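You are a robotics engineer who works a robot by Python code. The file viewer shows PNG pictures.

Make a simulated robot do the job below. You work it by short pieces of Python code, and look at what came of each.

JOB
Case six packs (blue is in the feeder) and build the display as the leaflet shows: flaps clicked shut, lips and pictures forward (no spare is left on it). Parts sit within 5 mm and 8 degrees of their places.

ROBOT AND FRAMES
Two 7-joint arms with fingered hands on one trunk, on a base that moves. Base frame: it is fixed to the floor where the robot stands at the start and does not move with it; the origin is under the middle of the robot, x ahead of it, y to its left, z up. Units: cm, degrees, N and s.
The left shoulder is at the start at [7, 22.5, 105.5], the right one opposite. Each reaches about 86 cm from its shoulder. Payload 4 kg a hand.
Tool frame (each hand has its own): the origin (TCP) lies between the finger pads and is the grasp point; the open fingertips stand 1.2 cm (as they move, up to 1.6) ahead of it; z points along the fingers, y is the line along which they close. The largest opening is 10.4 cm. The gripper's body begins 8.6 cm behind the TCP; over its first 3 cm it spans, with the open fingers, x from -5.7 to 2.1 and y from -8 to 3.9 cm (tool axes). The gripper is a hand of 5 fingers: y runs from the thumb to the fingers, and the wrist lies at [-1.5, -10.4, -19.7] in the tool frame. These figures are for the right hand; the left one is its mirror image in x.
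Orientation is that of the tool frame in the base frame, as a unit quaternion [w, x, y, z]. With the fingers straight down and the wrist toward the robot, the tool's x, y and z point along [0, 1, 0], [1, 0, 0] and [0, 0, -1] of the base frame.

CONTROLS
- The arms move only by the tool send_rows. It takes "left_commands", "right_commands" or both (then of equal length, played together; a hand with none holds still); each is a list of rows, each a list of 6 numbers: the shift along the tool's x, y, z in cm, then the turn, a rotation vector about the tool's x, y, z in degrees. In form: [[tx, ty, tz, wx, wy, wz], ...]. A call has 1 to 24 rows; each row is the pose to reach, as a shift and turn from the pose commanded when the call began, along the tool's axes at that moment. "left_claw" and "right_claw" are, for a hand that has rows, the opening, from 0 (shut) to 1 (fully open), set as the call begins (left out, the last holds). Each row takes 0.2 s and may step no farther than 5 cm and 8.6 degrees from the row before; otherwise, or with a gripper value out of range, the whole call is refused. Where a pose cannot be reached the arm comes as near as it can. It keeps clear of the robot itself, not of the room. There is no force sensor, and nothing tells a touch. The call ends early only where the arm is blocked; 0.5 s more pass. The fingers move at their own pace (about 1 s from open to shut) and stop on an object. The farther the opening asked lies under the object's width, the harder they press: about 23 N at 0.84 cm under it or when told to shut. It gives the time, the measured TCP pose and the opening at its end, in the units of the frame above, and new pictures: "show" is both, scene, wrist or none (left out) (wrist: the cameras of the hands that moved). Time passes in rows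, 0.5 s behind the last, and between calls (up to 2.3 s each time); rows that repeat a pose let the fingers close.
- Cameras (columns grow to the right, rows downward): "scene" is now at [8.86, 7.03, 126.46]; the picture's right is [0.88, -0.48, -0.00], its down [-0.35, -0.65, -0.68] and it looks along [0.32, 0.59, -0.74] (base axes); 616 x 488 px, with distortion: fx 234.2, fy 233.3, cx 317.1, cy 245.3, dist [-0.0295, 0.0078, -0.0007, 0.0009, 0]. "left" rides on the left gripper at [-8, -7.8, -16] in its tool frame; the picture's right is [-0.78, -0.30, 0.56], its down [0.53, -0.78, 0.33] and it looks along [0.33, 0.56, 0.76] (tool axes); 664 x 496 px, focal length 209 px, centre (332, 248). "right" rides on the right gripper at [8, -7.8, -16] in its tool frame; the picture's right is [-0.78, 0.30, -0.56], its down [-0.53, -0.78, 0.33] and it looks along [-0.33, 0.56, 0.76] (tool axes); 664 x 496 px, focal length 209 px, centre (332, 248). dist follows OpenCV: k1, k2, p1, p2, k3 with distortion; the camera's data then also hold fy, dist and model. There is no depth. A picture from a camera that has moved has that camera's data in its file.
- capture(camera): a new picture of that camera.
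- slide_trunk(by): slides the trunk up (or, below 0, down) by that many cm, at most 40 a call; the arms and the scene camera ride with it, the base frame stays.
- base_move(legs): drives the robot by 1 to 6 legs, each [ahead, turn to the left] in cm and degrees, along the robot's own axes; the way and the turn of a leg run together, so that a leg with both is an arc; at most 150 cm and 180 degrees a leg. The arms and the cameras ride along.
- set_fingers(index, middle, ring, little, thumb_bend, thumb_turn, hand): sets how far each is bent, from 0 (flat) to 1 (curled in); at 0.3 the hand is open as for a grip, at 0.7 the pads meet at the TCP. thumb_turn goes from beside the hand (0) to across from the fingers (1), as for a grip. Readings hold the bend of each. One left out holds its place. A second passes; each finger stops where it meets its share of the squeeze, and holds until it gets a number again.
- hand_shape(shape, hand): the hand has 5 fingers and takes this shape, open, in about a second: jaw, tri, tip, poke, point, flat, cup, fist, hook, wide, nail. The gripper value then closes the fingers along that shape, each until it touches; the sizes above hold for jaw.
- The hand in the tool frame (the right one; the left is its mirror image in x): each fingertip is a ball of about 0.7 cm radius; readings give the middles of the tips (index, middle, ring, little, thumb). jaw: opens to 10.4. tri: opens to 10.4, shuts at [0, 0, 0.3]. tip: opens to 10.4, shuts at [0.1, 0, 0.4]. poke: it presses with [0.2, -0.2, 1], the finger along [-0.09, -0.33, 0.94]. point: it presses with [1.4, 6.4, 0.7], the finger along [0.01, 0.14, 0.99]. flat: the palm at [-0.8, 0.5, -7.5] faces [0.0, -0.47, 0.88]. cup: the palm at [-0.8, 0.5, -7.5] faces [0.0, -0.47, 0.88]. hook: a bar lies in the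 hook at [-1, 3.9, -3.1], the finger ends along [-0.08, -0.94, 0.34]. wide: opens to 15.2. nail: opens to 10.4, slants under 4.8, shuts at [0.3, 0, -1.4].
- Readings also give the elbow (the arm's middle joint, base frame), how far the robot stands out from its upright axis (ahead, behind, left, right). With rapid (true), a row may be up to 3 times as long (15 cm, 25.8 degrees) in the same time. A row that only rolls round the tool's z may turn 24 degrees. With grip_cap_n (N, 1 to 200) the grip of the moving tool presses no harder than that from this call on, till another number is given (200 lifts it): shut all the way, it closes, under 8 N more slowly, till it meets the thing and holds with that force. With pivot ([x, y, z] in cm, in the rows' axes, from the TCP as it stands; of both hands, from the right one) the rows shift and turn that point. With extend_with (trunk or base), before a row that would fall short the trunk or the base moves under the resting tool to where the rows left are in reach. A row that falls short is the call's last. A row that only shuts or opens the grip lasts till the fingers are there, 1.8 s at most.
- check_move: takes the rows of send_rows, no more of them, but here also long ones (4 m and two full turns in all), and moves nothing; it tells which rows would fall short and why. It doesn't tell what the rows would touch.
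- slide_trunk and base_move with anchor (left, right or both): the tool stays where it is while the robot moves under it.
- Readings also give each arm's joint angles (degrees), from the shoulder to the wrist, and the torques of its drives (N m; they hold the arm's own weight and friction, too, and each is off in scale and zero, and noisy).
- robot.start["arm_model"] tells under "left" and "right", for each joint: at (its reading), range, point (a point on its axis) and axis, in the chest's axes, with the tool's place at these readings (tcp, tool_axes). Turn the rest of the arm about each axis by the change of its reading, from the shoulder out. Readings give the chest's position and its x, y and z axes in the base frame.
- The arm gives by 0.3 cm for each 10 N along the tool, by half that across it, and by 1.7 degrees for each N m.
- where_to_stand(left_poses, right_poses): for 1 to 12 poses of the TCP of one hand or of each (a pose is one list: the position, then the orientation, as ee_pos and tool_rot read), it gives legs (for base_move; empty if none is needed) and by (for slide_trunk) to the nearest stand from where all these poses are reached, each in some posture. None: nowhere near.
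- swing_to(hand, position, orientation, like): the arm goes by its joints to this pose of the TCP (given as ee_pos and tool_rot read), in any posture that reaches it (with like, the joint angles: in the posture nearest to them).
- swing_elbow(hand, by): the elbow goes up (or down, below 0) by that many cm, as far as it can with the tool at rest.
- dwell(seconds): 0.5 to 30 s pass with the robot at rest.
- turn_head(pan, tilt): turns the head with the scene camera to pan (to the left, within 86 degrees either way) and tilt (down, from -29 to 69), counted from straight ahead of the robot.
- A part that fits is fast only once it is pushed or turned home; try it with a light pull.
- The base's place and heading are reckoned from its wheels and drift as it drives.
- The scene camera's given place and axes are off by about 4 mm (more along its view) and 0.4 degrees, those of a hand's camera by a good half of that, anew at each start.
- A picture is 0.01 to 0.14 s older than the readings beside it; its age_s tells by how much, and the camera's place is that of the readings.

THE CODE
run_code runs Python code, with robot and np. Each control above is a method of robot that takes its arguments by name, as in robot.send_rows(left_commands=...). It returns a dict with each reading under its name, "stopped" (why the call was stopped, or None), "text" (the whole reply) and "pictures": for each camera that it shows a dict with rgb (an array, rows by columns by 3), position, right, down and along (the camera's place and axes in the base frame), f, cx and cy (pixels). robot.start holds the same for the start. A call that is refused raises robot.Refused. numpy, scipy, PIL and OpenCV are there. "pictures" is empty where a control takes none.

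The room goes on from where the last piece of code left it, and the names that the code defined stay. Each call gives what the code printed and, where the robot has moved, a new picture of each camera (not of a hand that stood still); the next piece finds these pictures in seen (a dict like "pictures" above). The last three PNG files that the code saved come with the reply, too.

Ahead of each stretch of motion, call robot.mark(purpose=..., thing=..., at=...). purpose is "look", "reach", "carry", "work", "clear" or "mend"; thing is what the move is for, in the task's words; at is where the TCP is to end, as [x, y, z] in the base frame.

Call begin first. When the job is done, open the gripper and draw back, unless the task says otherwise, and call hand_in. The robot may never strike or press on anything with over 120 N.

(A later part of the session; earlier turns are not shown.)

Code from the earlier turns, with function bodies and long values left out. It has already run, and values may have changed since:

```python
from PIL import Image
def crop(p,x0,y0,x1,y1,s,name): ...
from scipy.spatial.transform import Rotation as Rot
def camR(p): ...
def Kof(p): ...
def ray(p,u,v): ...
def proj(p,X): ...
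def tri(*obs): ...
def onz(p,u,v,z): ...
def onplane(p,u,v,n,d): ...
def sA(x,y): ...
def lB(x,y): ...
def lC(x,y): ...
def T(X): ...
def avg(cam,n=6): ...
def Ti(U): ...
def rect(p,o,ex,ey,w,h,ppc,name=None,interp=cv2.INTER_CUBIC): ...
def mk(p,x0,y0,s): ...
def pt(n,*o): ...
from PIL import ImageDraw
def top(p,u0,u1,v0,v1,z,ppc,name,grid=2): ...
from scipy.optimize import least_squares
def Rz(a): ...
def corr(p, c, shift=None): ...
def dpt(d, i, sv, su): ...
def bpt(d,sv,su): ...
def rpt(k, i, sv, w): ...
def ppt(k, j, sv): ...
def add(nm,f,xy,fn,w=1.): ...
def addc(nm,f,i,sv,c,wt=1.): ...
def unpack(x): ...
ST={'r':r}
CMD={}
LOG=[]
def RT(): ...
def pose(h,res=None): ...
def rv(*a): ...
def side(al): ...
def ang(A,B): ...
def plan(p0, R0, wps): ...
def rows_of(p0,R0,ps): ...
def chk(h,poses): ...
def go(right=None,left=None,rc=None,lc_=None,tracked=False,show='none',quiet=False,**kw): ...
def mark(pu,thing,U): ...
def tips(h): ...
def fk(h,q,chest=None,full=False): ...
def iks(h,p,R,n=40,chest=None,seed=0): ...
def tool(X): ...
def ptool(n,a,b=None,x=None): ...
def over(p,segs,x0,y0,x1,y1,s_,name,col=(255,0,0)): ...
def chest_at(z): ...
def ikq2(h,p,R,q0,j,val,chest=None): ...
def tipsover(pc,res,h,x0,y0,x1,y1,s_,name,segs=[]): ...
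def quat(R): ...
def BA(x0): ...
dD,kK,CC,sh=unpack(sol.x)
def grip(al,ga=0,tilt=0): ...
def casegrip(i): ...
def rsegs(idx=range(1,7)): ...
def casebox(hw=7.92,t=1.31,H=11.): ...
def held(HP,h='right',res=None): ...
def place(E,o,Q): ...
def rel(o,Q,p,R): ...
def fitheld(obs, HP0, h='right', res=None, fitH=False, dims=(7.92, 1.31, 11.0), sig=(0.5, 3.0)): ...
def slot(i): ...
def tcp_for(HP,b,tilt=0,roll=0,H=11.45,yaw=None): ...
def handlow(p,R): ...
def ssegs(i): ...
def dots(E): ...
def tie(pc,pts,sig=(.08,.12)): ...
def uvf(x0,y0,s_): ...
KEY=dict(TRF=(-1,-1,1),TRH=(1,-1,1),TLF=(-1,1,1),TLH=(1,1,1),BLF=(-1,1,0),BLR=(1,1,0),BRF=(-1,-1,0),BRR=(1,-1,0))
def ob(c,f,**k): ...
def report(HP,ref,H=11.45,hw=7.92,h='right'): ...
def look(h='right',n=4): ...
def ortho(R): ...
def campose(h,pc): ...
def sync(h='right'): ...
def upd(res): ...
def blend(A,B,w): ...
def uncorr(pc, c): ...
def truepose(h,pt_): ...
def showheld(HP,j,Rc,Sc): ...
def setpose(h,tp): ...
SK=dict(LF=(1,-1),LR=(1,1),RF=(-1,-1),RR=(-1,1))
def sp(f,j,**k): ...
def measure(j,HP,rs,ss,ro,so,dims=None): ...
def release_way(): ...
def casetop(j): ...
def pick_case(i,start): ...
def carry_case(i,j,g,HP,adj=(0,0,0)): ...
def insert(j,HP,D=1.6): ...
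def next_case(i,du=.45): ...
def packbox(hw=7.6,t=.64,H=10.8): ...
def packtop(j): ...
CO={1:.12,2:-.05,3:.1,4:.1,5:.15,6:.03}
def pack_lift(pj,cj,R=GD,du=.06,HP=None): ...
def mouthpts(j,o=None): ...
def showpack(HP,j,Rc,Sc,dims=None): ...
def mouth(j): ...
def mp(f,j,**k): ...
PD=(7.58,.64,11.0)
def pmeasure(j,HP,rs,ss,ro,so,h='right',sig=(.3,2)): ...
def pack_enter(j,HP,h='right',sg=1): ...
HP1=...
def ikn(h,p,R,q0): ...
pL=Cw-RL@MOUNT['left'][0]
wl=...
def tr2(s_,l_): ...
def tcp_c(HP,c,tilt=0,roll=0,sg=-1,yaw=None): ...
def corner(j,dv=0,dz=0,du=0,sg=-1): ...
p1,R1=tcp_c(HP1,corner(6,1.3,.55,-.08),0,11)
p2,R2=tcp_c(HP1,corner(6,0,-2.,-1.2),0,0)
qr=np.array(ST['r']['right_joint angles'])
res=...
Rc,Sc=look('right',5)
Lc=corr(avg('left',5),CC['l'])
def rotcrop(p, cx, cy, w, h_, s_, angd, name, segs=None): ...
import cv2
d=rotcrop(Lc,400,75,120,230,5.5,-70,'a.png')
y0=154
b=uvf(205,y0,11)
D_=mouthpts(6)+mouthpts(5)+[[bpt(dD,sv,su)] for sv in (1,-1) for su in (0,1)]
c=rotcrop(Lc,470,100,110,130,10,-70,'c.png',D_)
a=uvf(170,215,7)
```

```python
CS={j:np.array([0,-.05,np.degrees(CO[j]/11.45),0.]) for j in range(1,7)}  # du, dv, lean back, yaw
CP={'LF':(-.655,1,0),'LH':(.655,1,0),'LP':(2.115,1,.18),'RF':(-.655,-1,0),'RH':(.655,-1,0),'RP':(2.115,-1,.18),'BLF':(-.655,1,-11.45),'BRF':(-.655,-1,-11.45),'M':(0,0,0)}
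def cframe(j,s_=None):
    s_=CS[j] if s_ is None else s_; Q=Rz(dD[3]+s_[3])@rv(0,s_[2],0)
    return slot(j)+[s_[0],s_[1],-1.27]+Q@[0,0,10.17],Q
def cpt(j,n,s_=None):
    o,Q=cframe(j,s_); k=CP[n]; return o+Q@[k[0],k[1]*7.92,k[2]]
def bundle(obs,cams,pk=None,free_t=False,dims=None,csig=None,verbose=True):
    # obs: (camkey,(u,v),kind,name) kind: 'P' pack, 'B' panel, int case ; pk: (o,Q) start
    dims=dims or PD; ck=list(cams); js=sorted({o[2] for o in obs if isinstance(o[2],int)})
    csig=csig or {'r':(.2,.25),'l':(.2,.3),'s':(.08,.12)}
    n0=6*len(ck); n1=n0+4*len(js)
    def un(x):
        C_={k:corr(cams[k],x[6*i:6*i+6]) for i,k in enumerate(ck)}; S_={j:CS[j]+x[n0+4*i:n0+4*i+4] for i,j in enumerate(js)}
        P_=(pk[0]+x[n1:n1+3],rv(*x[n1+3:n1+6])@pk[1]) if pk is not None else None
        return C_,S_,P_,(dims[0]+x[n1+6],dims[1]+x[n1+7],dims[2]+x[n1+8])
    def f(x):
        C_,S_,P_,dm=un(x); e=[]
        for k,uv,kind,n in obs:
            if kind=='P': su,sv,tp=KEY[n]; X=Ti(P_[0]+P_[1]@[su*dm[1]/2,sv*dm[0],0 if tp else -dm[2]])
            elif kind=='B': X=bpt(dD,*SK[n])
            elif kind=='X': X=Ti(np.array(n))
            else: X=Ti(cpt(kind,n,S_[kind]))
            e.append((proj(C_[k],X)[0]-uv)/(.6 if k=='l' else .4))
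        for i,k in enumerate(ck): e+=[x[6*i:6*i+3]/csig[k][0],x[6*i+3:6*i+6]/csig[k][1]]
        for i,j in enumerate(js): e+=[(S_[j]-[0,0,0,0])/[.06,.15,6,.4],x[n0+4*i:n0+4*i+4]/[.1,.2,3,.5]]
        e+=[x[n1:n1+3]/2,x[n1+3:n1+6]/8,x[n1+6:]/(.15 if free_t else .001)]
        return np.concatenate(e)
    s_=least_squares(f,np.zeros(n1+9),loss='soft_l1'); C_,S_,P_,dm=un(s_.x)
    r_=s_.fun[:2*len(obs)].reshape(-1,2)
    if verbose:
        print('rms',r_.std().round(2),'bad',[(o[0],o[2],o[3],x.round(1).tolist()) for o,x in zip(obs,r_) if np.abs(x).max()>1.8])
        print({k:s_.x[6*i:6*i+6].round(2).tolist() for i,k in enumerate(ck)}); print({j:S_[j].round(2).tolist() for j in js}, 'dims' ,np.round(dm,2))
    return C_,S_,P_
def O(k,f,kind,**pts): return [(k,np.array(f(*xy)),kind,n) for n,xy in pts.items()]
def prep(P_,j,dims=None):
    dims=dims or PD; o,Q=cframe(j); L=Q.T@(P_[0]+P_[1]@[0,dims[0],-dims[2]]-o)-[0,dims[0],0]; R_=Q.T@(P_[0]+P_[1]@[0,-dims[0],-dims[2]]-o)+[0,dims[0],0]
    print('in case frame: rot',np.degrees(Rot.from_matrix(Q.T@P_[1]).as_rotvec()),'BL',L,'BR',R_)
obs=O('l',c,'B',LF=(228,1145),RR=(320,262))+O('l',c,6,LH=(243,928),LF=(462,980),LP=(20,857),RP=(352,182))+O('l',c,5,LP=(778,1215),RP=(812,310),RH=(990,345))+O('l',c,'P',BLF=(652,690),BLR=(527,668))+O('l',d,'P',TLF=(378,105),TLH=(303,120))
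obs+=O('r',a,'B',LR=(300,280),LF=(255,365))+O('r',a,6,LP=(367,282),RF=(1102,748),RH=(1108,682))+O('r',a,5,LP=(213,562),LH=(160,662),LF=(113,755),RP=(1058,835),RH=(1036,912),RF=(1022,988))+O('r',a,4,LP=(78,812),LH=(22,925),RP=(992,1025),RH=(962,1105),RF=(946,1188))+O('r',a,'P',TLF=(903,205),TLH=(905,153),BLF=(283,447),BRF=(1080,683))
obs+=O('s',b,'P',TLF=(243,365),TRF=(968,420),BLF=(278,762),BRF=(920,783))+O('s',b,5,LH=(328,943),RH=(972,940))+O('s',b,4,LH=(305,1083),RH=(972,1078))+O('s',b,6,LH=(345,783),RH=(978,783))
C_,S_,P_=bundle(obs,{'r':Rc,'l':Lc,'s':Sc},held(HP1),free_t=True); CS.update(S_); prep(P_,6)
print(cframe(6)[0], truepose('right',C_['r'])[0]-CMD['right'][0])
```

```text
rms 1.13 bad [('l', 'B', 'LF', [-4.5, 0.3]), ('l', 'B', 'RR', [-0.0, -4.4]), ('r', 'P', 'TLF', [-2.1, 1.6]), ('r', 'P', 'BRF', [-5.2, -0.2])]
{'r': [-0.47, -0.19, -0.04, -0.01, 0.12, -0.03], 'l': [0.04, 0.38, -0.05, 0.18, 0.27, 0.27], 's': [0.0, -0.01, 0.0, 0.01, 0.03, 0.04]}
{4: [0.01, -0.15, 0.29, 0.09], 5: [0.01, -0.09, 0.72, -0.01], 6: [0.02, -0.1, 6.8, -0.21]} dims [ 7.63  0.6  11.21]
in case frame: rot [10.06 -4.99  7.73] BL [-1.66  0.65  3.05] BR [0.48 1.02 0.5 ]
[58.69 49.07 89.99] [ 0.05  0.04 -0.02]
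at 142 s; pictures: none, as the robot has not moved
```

```python
def tipsT(h,res=None):
    r_=res or ST['r']; p,R=T(r_[h+'_ee_pos']),pose(h,r_)[1]
    return np.array([R.T@(T(x)-p) for x in r_[h+'_fingertips']])
for r_ in LOG[-9:]:
    try: print(r_['time'],tipsT('right',r_)[[0,1,4]].round(2).tolist(),r_.get('right_fingers'),[ (k,v) for k,v in r_.items() if 'bend' in k and 'right' in k])
    except Exception as e: print(e)
print([k for k in LOG[-1].keys()])
tp=truepose('right',C_['r']); HP2=rel(*P_,*tp); print(HP2)
```

```text
122.1 [[-23.43, -71.32, 78.22], [-22.62, -72.95, 78.1], [-25.32, -73.18, 78.18]] None [('right_bend', [0.65, 0.66, 0.95, 0.96, 0.66, 1.0])]
123.6 [[-23.37, -70.63, 74.77], [-22.66, -72.35, 74.58], [-25.27, -72.5, 74.73]] None [('right_bend', [0.65, 0.67, 0.95, 0.96, 0.66, 1.0])]
129.2 [[-49.04, -66.68, 94.74], [-48.44, -68.49, 94.72], [-50.38, -68.13, 94.75]] None [('right_bend', [0.68, 0.7, 1.0, 1.0, 0.7, 1.0])]
131.5 [[-48.19, -66.31, 92.58], [-47.25, -67.79, 92.48], [-49.12, -67.91, 92.58]] None [('right_bend', [0.7, 0.69, 1.0, 1.0, 0.69, 1.0])]
132.9 [[-42.26, -63.75, 98.5], [-41.43, -65.28, 98.3], [-43.28, -65.29, 98.61]] None [('right_bend', [0.7, 0.69, 1.0, 1.0, 0.69, 1.0])]
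135.6 [[-52.13, -60.79, 92.54], [-51.56, -62.53, 92.61], [-53.51, -62.14, 92.46]] None [('right_bend', [0.69, 0.71, 1.0, 1.0, 0.69, 1.0])]
137.0 [[-52.65, -61.35, 94.57], [-51.74, -62.85, 94.48], [-53.61, -63.11, 94.53]] None [('right_bend', [0.7, 0.68, 1.0, 1.0, 0.69, 1.0])]
139.1 [[-52.55, -61.33, 94.48], [-51.89, -62.96, 94.39], [-53.75, -62.52, 94.53]] None [('right_bend', [0.69, 0.7, 1.0, 1.0, 0.69, 1.0])]
141.7 [[-45.48, -55.73, 101.29], [-44.74, -56.96, 100.97], [-46.22, -57.45, 101.23]] None [('right_bend', [0.71, 0.68, 1.0, 1.0, 0.7, 1.0])]
['stopped', 'text', 'time', 'left_ee_pos', 'left_tool_rot', 'left_finger_gap', 'left_shape', 'left_bend', 'left_fingertips', 'left_joint angles', 'left_joint torques', 'left_elbow', 'right_ee_pos', 'right_tool_rot', 'right_finger_gap', 'right_shape', 'right_bend', 'right_fingertips', 'right_joint angles', 'right_joint torques', 'right_elbow', "left joints allow a turn about the tool's z of", "right joints allow a turn about the tool's z of", 'trunk travel left (down, up)', 'robot x, y, heading', 'stands out', 'chest position', 'chest axes', 'head pan, tilt']
(array([-1.5 ,  0.51, -3.4 ]), array([[ 0.27,  0.92, -0.28],
       [ 0.96, -0.24,  0.13],
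       [ 0.05, -0.3 , -0.95]]))
at 142 s; pictures: none, as the robot has not moved
```

```python
setpose('right',tp)
def tcp_k(HP,j,c,tilt=0,roll=0,sg=-1,yaw=0,dims=None):
    # corner sg at offset c (case frame, from its centred place); tilt relative to the case (>0 top toward robot)
    dims=dims or PD; o,Qc=cframe(j); Q=Qc@Rz(yaw)@rv(0,-tilt,0)@rv(roll,0,0); oo=o+Qc@(np.array(c)+[0,sg*dims[0],0])-Q@np.array([0,sg*dims[0],-dims[2]])
    R=Q@HP[1].T; return oo-R@HP[0],R
PD=(7.6,.62,11.1)
mark("mend","yellow pack into its case",tcp_k(HP2,6,(0,1.2,.35),4,9)[0])
res=go(right=[(*tcp_k(HP2,6,(0,1.2,.35),4,9),.4,2.)],tracked=True)
def look3(n=5):
    global Rc,Sc,Lc
    Rc,Sc=look('right',n); Lc=corr(avg('left',n),CC['l'])
look3()
c=rotcrop(Lc,470,100,110,130,10,-70,'c.png')
crop(Rc,170,215,370,395,7,'a.png'); a=uvf(170,215,7)
crop(Sc,205,154,325,264,11,'b.png')
```

```text
right t 143.0 at [59.19 48.94 98.93] err [-0.04 -0.55  0.06] rot err [ 0.12  0.24 -0.27] gap 0.0
at 143 s; pictures: scene, right, c.png, a.png, b.png
```

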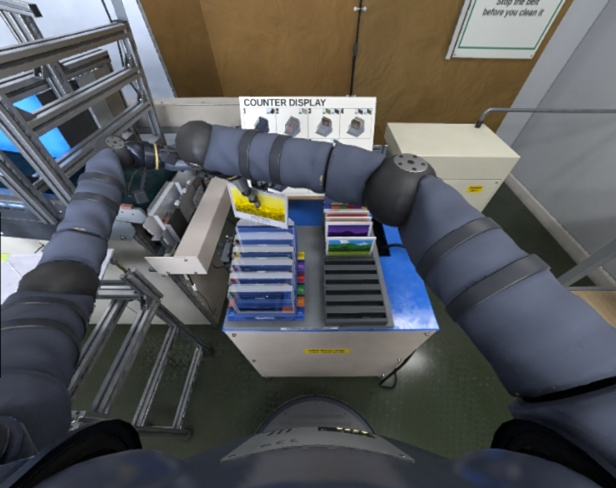

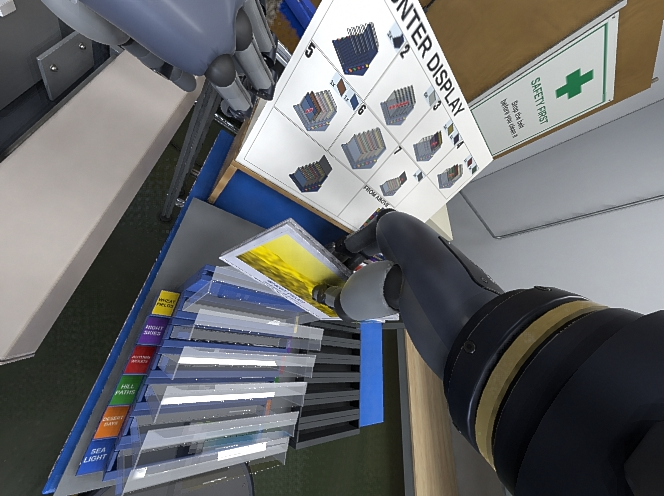

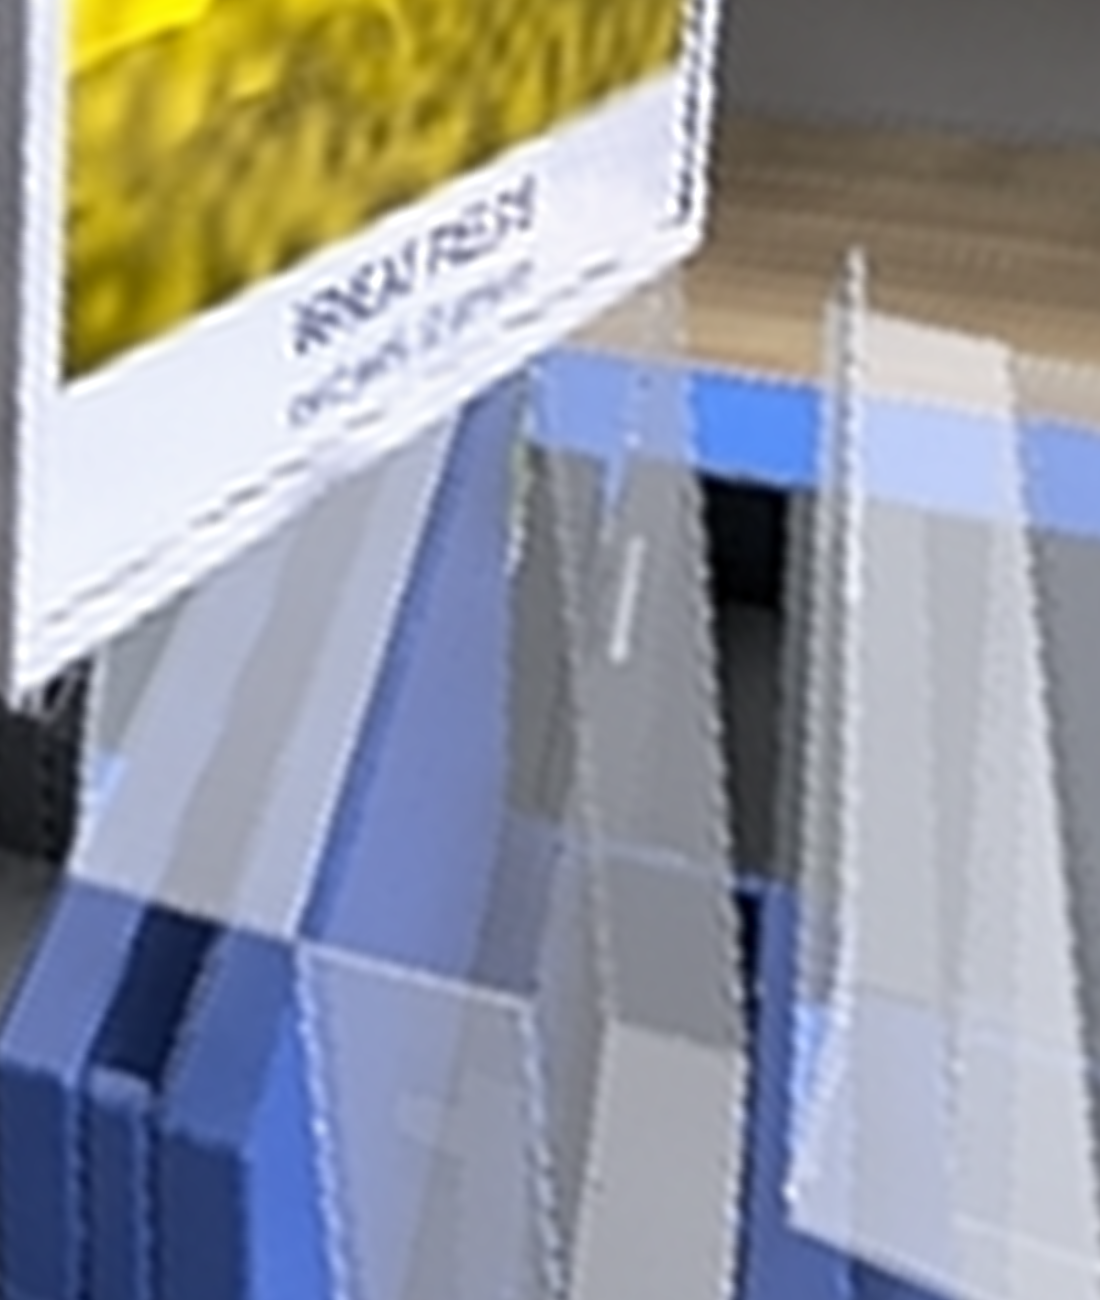

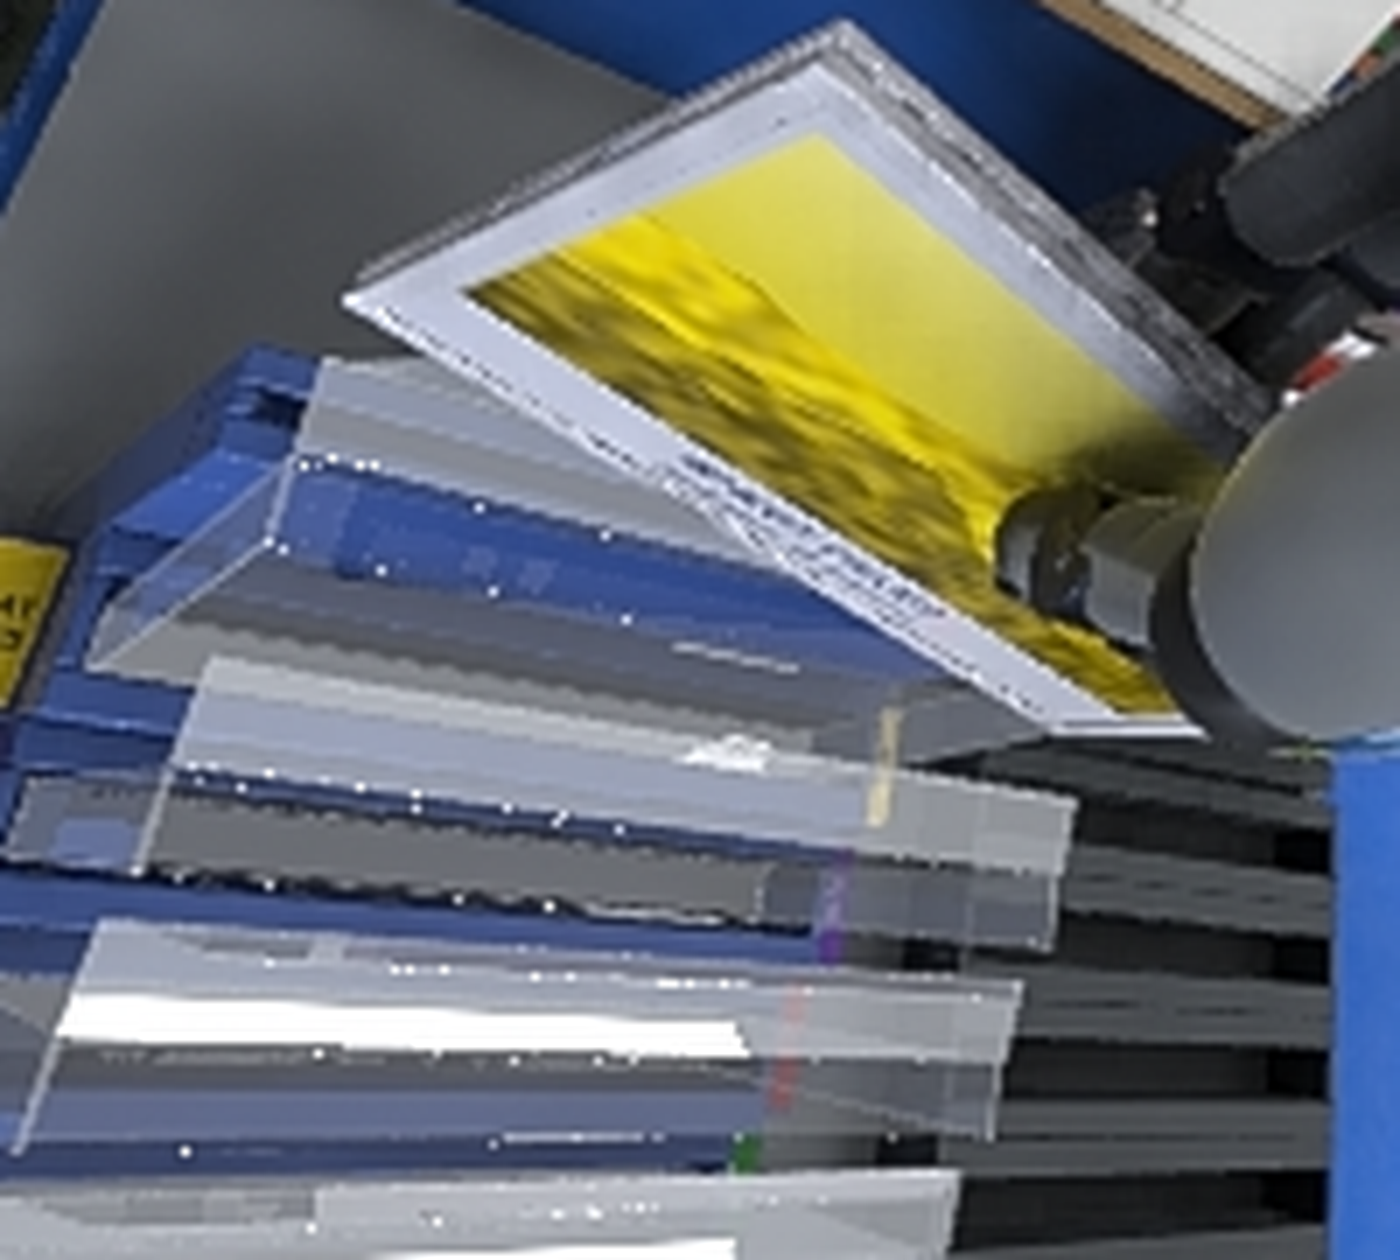

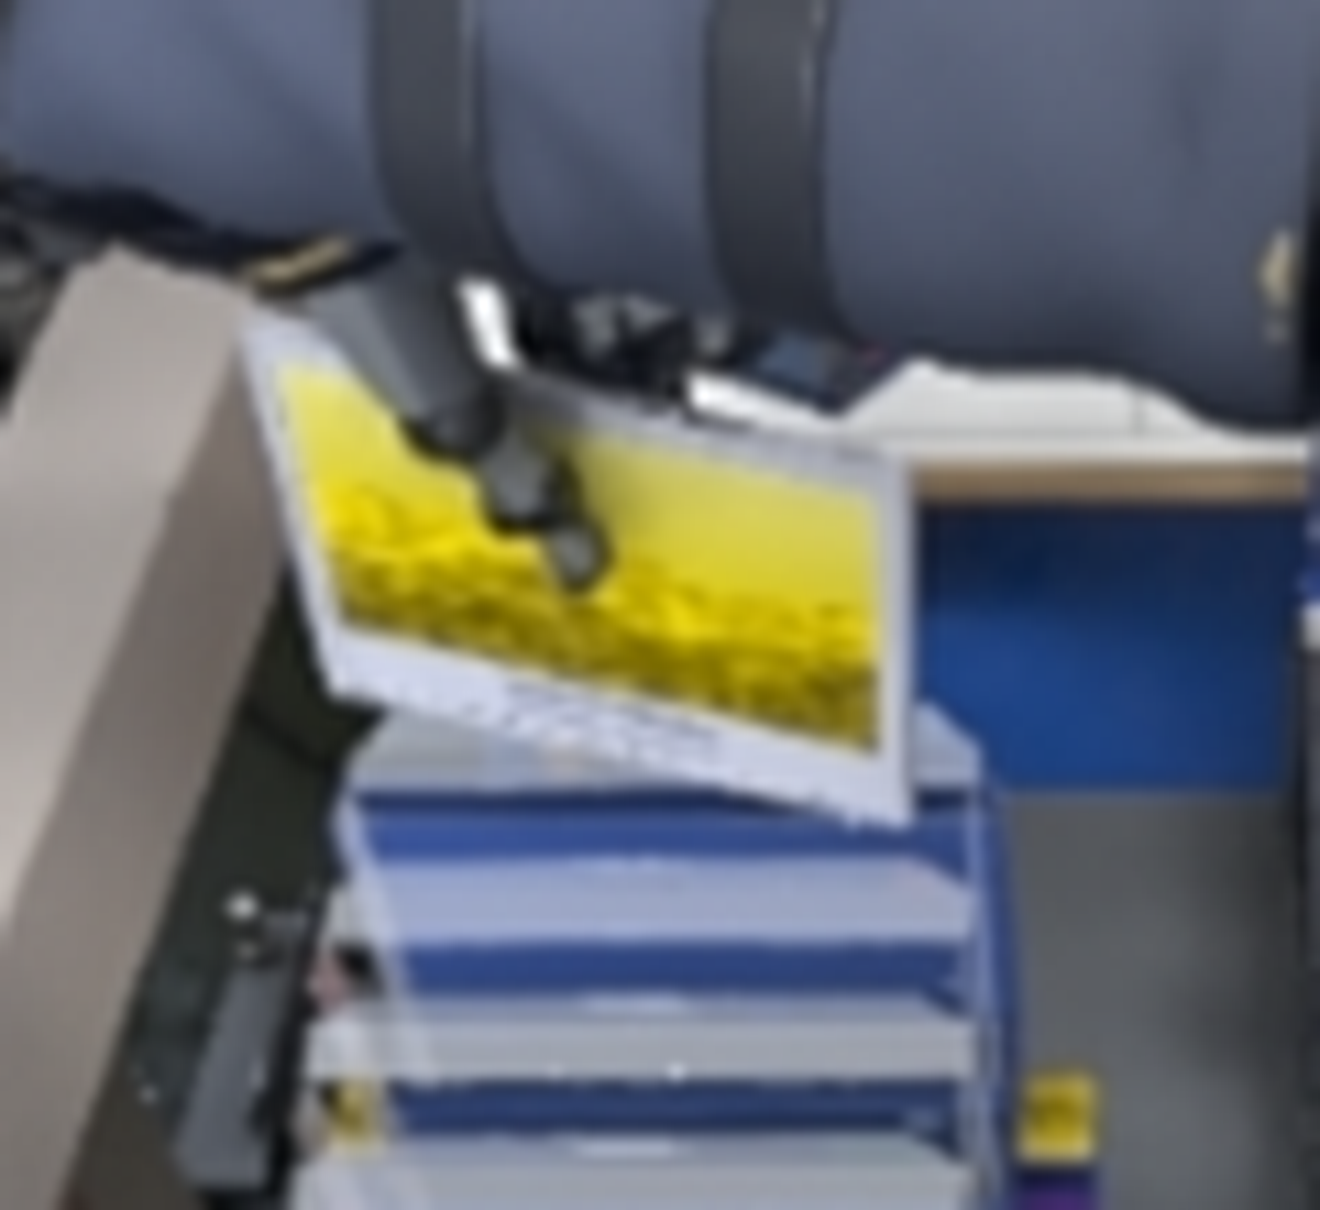

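```python
for r_ in LOG:
    if r_.get('right_shape')=='tri' and 'right_fingertips' in r_:
        f_=np.array(r_['right_fingertips']); print(r_['time'],r_['right_finger_gap'],r_['right_bend'][:2],r_['right_bend'][4],f_[[0,1,4]].tolist())
print(LOG[-1]['text'][:1500])
```

```text
40.9 1.66 [0.62, 0.63] 0.64 [[0.79, 1.62, 0.42], [-0.86, 1.56, 0.41], [0.0, -1.72, 0.36]]
46.0 0.9 [0.67, 0.67] 0.67 [[0.76, 1.12, 0.41], [-0.91, 1.1, 0.33], [0.05, -1.22, 0.37]]
48.1 0.83 [0.66, 0.66] 0.67 [[0.74, 1.2, 0.42], [-0.88, 1.21, 0.4], [0.41, -1.1, 0.29]]
49.1 0.81 [0.65, 0.66] 0.67 [[0.74, 1.2, 0.42], [-0.88, 1.21, 0.4], [0.41, -1.1, 0.29]]
51.5 0.81 [0.65, 0.66] 0.67 [[0.74, 1.2, 0.42], [-0.88, 1.21, 0.4], [0.41, -1.1, 0.29]]
54.2 1.61 [0.62, 0.63] 0.64 [[0.95, 1.64, 0.36], [-0.83, 1.64, 0.46], [0.0, -1.74, 0.3]]
59.2 1.61 [0.62, 0.63] 0.64 [[0.95, 1.64, 0.36], [-0.85, 1.6, 0.4], [0.0, -1.74, 0.3]]
62.6 0.72 [0.67, 0.67] 0.66 [[0.77, 1.03, 0.4], [-0.97, 1.1, 0.43], [0.02, -1.2, 0.3]]
65.4 0.72 [0.67, 0.67] 0.66 [[0.77, 1.03, 0.4], [-0.97, 1.1, 0.43], [0.02, -1.2, 0.3]]
67.9 0.72 [0.67, 0.67] 0.66 [[0.77, 1.03, 0.4], [-0.97, 1.1, 0.43], [0.02, -1.2, 0.3]]
70.8 1.66 [0.62, 0.63] 0.64 [[0.85, 1.75, 0.52], [-0.84, 1.61, 0.44], [0.01, -1.75, 0.32]]
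75.0 1.68 [0.62, 0.63] 0.63 [[0.85, 1.75, 0.52], [-0.84, 1.61, 0.44], [-0.03, -1.72, 0.34]]
80.2 0.73 [0.67, 0.68] 0.66 [[0.86, 1.0, 0.48], [-0.89, 0.95, 0.26], [-0.05, -1.38, 0.41]]
82.8 0.68 [0.67, 0.68] 0.66 [[0.93, 0.98, 0.37], [-0.91, 0.99, 0.39], [-0.05, -1.38, 0.41]]
85.7 1.59 [0.62, 0.63] 0.64 [[0.87, 1.69, 0.44], [-0.92, 1.58, 0.36], [-0.02, -1.75, 0.28]]
90.1 1.66 [0.63, 0.63] 0.64 [[0.87, 1.58, 0.35], [-0.92, 1.58, 0.36], [-0.02, -1.75, 0.28]]
96.0 0.85 [0.66, 0.67] 0.68 [[0.79, 1.27, 0.26], [-0.96, 1.21, 0.3], [-0.09, -1.04, 0.32]]
98.7 0.85 [0.67, 0.67] 0.68 [[0.79, 1.27, 0.26], [-0.78, 1.17, 0.36], [-0.09, -1.04, 0.32]]
101.6 1.97 [0.63, 0.63] 0.62 [[0.72, 1.56, 0.38], [-0.83, 1.61, 0.46], [-0.01, -1.76, 0.25]]
105.8 1.93 [0.63, 0.63] 0.63 [[0.72, 1.56, 0.38], [-0.83, 1.61, 0.46], [-0.01, -1.76, 0.25]]
109.1 0.99 [0.67, 0.67] 0.66 [[0.79, 1.14, 0.42], [-0.88, 1.13, 0.4], [0.01, -1.19, 0.2]]
112.2 0.99 [0.68, 0.67] 0.66 [[0.94, 1.02, 0.24], [-0.88, 1.13, 0.4], [-0.08, -1.2, 0.29]]
115.9 0.93 [0.68, 0.68] 0.66 [[0.94, 1.02, 0.24], [-0.88, 1.13, 0.4], [-0.01, -1.26, 0.29]]
118.6 1.95 [0.63, 0.63] 0.63 [[0.88, 1.6, 0.45], [-0.9, 1.62, 0.35], [0.01, -1.72, 0.25]]
122.1 0.98 [0.65, 0.66] 0.66 [[0.92, 1.16, 0.46], [-0.9, 1.21, 0.41], [0.03, -1.34, 0.3]]
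123.6 0.93 [0.65, 0.67] 0.66 [[0.92, 1.16, 0.46], [-0.94, 1.08, 0.47], [0.03, -1.34, 0.3]]
129.2 0.01 [0.68, 0.7] 0.7 [[0.83, 0.88, 0.49], [-1.06, 0.67, 0.33], [0.08, -0.94, 0.33]]
131.5 0.09 [0.7, 0.69] 0.69 [[0.87, 0.64, 0.42], [-0.87, 0.84, 0.38], [-0.15, -0.89, 0.26]]
132.9 0.15 [0.7, 0.69] 0.69 [[0.87, 0.64, 0.42], [-0.87, 0.84, 0.38], [-0.15, -0.89, 0.26]]
135.6 0.12 [0.69, 0.71] 0.69 [[0.97, 0.68, 0.38], [-0.85, 0.58, 0.16], [0.21, -1.1, 0.35]]
137.0 0.0 [0.7, 0.68] 0.69 [[0.97, 0.58, 0.38], [-0.76, 0.89, 0.34], [-0.33, -0.95, 0.27]]
139.1 0.07 [0.69, 0.7] 0.69 [[0.9, 0.68, 0.43], [-0.86, 0.72, 0.38], [0.23, -0.86, 0.28]]
141.7 0.0 [0.71, 0.68] 0.7 [[0.84, 0.41, 0.29], [-0.56, 0.79, 0.45], [-0.6, -0.78, 0.33]]
143.0 0.0 [0.71, 0.68] 0.7 [[1.14, 0.38, 0.29], [-0.83, 0.92, 0.37], [-0.07, -0.83, 0.28]]
time: 143.0
left_ee_pos: [39.02, 87.94, 98.32]
left_tool_rot: [0.093, 0.902, 0.243, 0.344]
left_finger_gap: 2.13
left_shape: jaw
left_bend: [0.62, 0.62, 0.62, 0.62, 0.62, 1.0]
left_fingertips: [[-0.61, 1.69, 0.4], [1.06, 1.7, 0.42], [2.69, 1.8, -0.02], [4.32, 2.02, -1.24], [-0.04, -1.79, 0.35]]
left_joint angles: [57.6, 36.4, -24.9, 56.4, 100.2, -72.1, -100.9]
left_joint torques: [18.62, 4.39, 5.13, 5.34, 0.61, 0.38, -0.03]
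left_elbow: [-3.43, 82.61, 102.75]
right_ee_pos: [33.08, 69.31, 98.93]
right_tool_rot: [0.066, 0.647, 0.759, -0.034]
right_finger_gap: 0.0
right_shape: tri
right_bend: [0.71, 0.68, 1.0, 1.0, 0.7, 1.0]
right_fingertips: [[1.14, 0.38, 0.29], [-0.83, 0.92, 0.37], [-2.54, -0.47, -6.59], [-3.66, -0.52, -7.03], [-0.07, -0.83, 0.28]]
right_joint angles: [92.4, -16.8, -88.5, 57.8, 52.1, -97.7, 83.6]
right_joint torques: [16.36, 0.49, 5.5, -0.17, -0.75, 0.19, 0.08]
right_elbow: [24.66, 37.8, 117.41]
right joints allow a turn about the tool's z of: [10.0, -120.0]
trunk travel left (down, up): [-65.4, 28.6]
robot x, y, heading: [-14.95, 32.05, 24.1]
stands out: [75.1, 27.0, 50.3, 30.8]
chest position: [-14.53, 32.42, 115.9]
chest axes: [[0.9125, 0.4092, -0.0003], [-0.4092, 0.9125, -0.0002], [0.0002, 0.0003, 1.0]]
head pan, tilt: [0.0, 50.0]
at 143 s; pictures: none, as the robot has not moved
```

```python
p,R=CMD['right']; Rn=Rz(7)@R
res=go(right=[(p+[0,0,.9],R,.9),(p+[0,0,.9],Rn,1,1.5)],tracked=True,grip_cap_n=6); print(res['right_finger_gap'],res['right_fingertips'])
look3()
c=rotcrop(Lc,440,90,150,200,6.5,-70,'c.png')
crop(Rc,170,215,370,395,7,'a.png'); a=uvf(170,215,7)
r2=robot.capture(camera='right'); print(r2.keys() if hasattr(r2,'keys') else r2)
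```

```text
right t 144.8 at [59.12 49.09 99.91] err [-0.11 -0.4   0.14] rot err [ 0.33  0.27 -0.17] gap 0.11
0.11 [[0.74, 0.66, 0.41], [-0.84, 0.82, 0.31], [-2.54, -0.47, -6.59], [-3.66, -0.52, -7.03], [-0.01, -0.99, 0.28]]
dict_keys(['stopped', 'text', 'taken', 'pictures'])
at 145 s; pictures: scene, right, c.png, a.png
```

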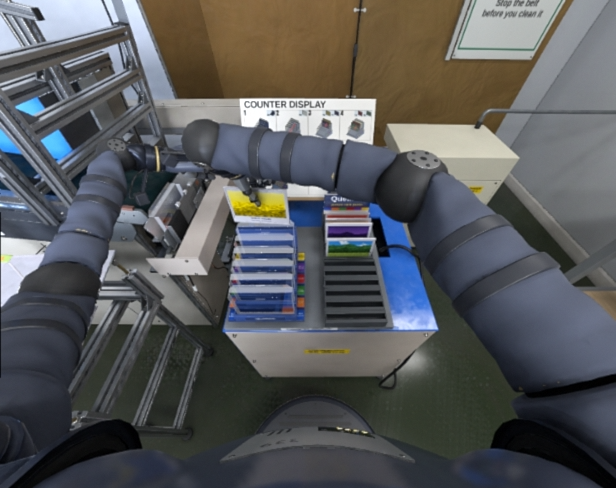

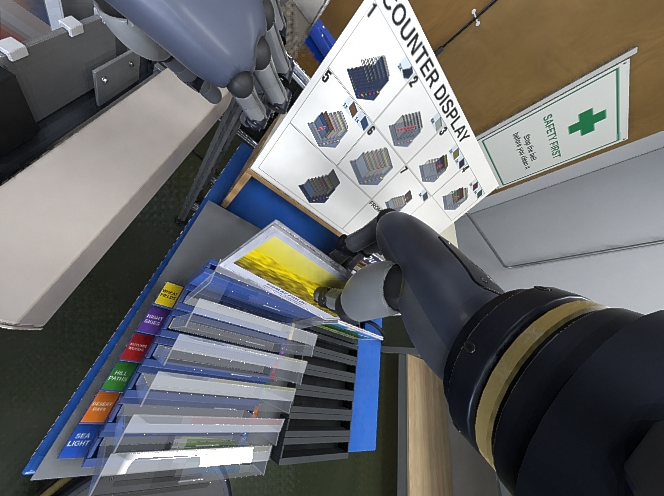

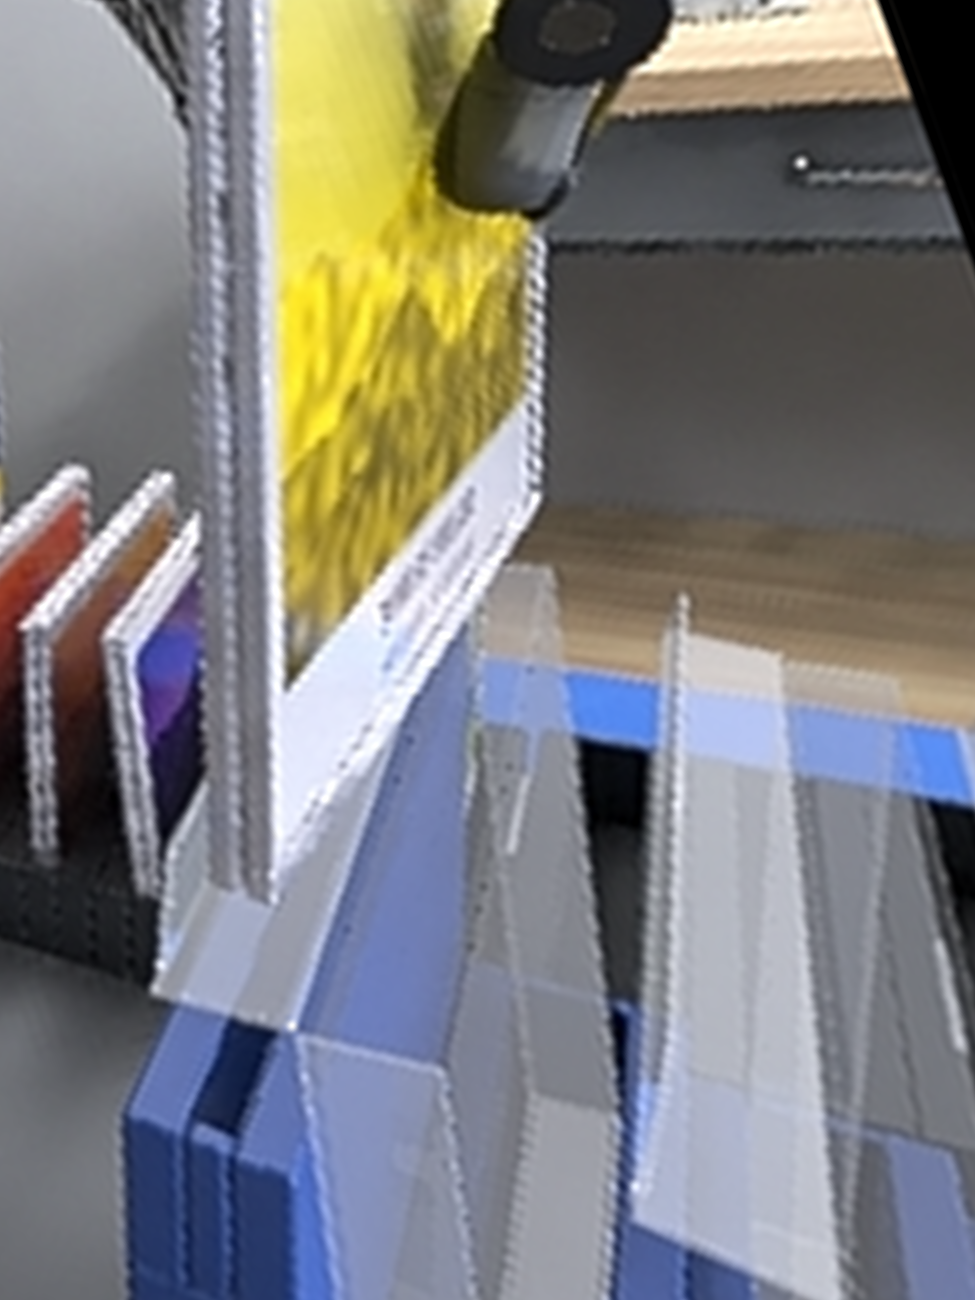

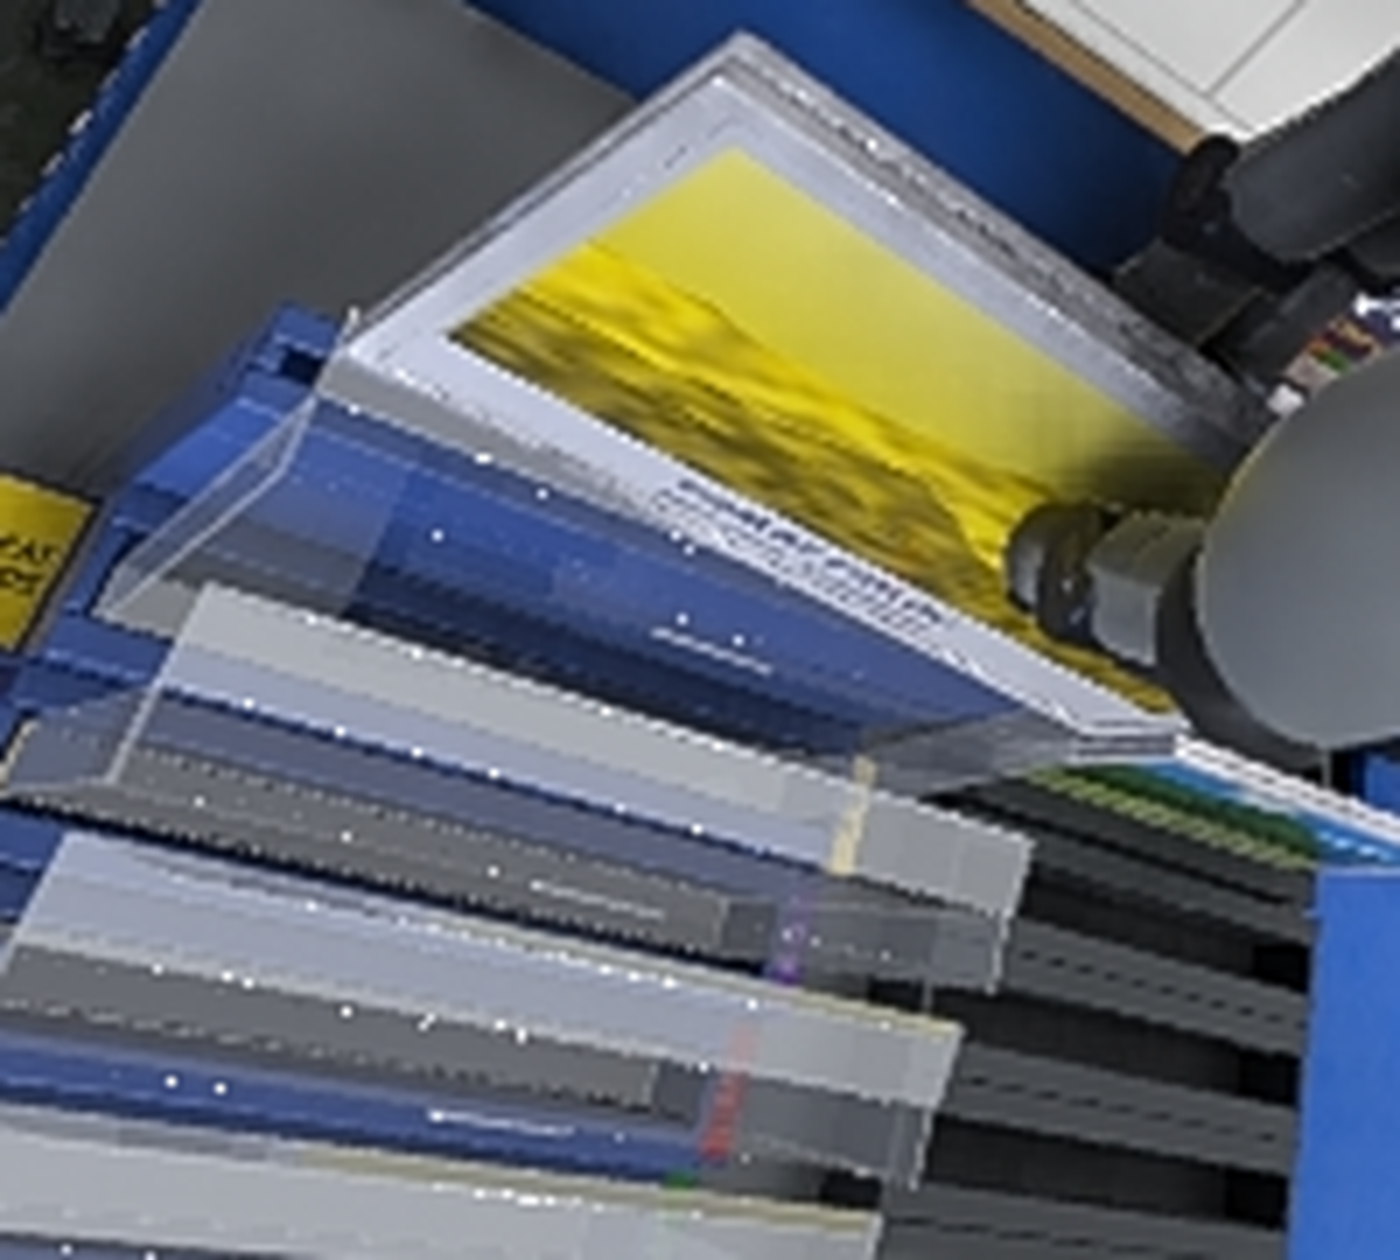

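```python
obs=O('l',c,6,LH=(295,1032),LF=(445,1072),LP=(152,995),RF=(555,568))+O('l',c,5,LP=(634,1220),RP=(668,632),RH=(782,655),RF=(895,678))+O('l',c,'P',BLF=(275,903),BLR=(208,885),BRF=(542,497))+O('l',c,'B',LF=(295,1172),LR=(123,1118))
obs+=O('r',a,'B',LR=(285,302),LF=(243,388))+O('r',a,6,LH=(318,398),LF=(285,470))+O('r',a,5,LP=(203,588),LH=(152,688),LF=(112,782),RP=(1035,843),RH=(1012,915),RF=(997,992))+O('r',a,4,LP=(68,832),RP=(963,1027),RH=(935,1108),RF=(920,1187))+O('r',a,'P',TLF=(725,78),TLH=(743,32),BLF=(340,355),BRF=(1078,738))
C_,S_,P_=bundle(obs,{'r':Rc,'l':Lc},held(HP2),free_t=False); CS.update(S_); prep(P_,6)
tp=truepose('right',C_['r']); print(cframe(6)[0], tp[0]-CMD['right'][0],np.degrees(Rot.from_matrix(tp[1]@CMD['right'][1].T).as_rotvec())); HP3=rel(*P_,*tp); print(HP3)
crop(Sc,205,144,325,254,8,'b.png')
d=rotcrop(Lc,380,70,130,170,7,-70,'c.png')
```

```text
rms 1.38 bad [('l', 5, 'LP', [2.1, -0.3]), ('l', 5, 'RF', [-1.0, -1.9]), ('l', 'P', 'BRF', [1.8, 1.0]), ('l', 'B', 'LF', [-2.7, 4.3]), ('l', 'B', 'LR', [-0.3, -2.8]), ('r', 6, 'LF', [-1.2, 1.8]), ('r', 5, 'LP', [1.8, -0.7]), ('r', 'P', 'BRF', [6.0, 0.5])]
{'r': [-0.13, -0.15, -0.05, -0.02, -0.03, 0.14], 'l': [0.01, 0.15, 0.07, 0.03, 0.04, 0.41]}
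{4: [0.01, -0.15, 0.4, 0.08], 5: [0.02, -0.17, 1.04, 0.12], 6: [0.0, -0.23, 6.81, -0.19]} dims [ 7.6   0.62 11.1 ]
in case frame: rot [ 1.13 -5.98 -4.81] BL [0.87 0.6  1.95] BR [-0.38  0.66  1.58]
[58.68 48.95 89.98] [-0.04 -0.13 -0.05] [ 0.48  0.2  -0.32]
(array([-0.37,  0.2 , -3.05]), array([[ 0.07,  0.99, -0.15],
       [ 1.  , -0.06,  0.05],
       [ 0.04, -0.15, -0.99]]))
at 145 s; pictures: b.png, c.png
```

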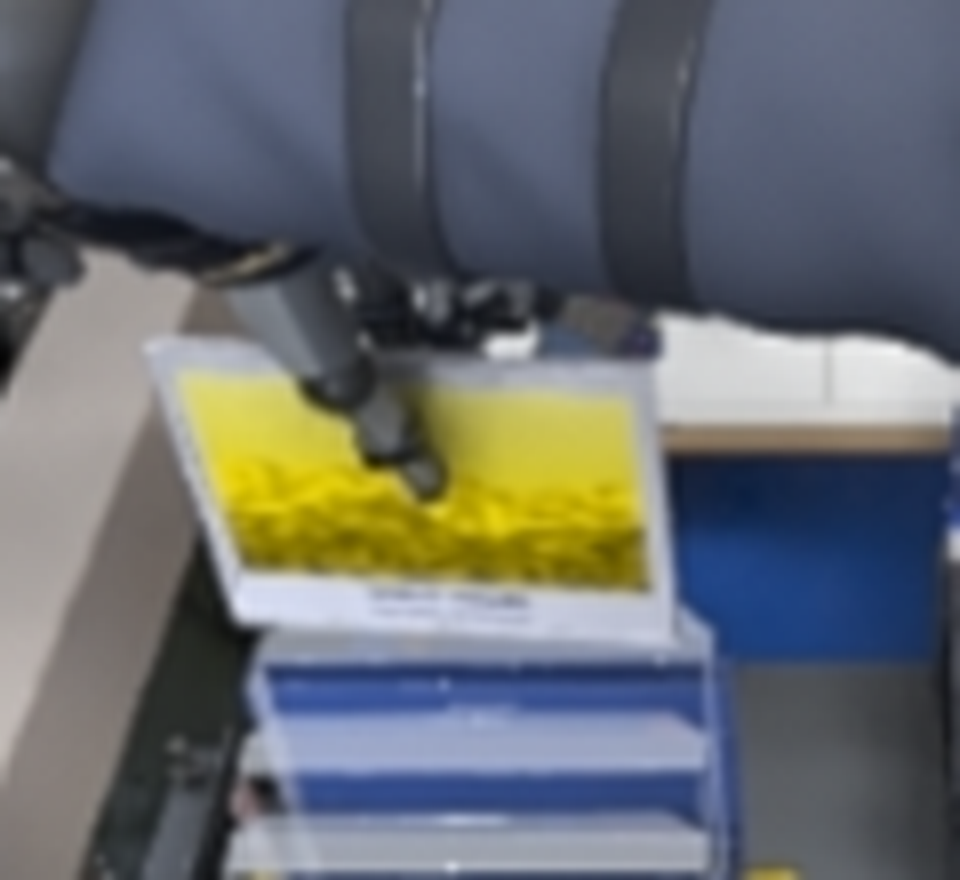

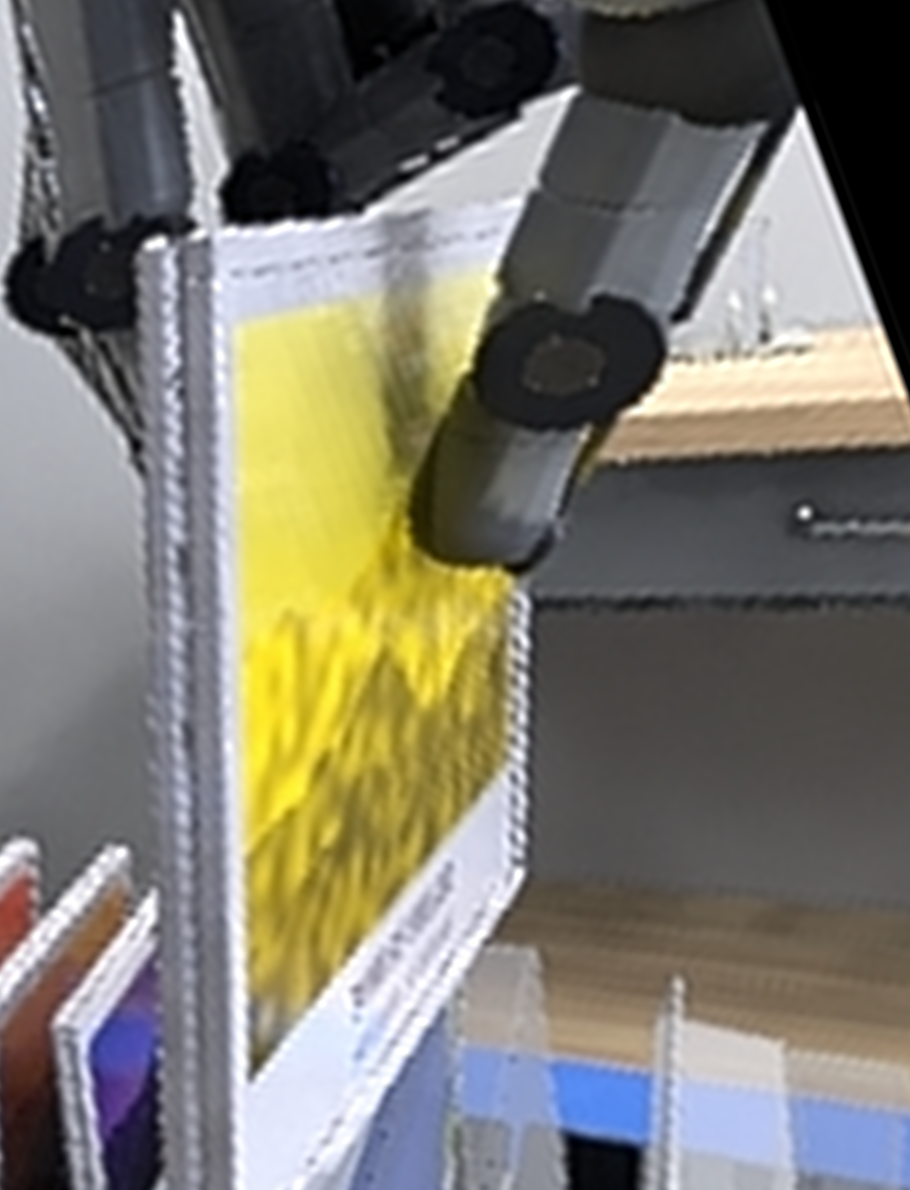

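```python
setpose('right',tp); Rprev=Rc
res=go(right=[(*tcp_k(HP3,6,(0,.15,.6),5,1.5),.4,1.6)],tracked=True); print(res['right_finger_gap'],res['right_fingertips'])
look3()
E=place(casebox(*PD),*held(HP3,'right',ST['r']))
c=rotcrop(Lc,440,90,150,200,6.5,-70,'c.png')
crop(Rc,170,215,370,395,7,'a.png'); a=uvf(170,215,7)
def cmp2(p1,p2,name,box=(190,200,380,340),s_=6):
    g1=np.asarray(p1['rgb']).astype(float).mean(2);g2=np.asarray(p2['rgb']).astype(float).mean(2)
    crop(np.dstack([g1,g2,g2]),*box,s_,name)
cmp2(Rprev,Rc,'b.png')
```

```text
right t 146.1 at [58.93 48.41 98.82] err [-0.03 -0.38  0.03] rot err [-0.32  0.07  0.35] gap 0.0
0.0 [[0.78, 0.66, 0.56], [-0.84, 0.82, 0.31], [-2.54, -0.47, -6.59], [-3.66, -0.52, -7.03], [-0.01, -0.99, 0.28]]
at 146 s; pictures: scene, right, c.png, a.png, b.png
```

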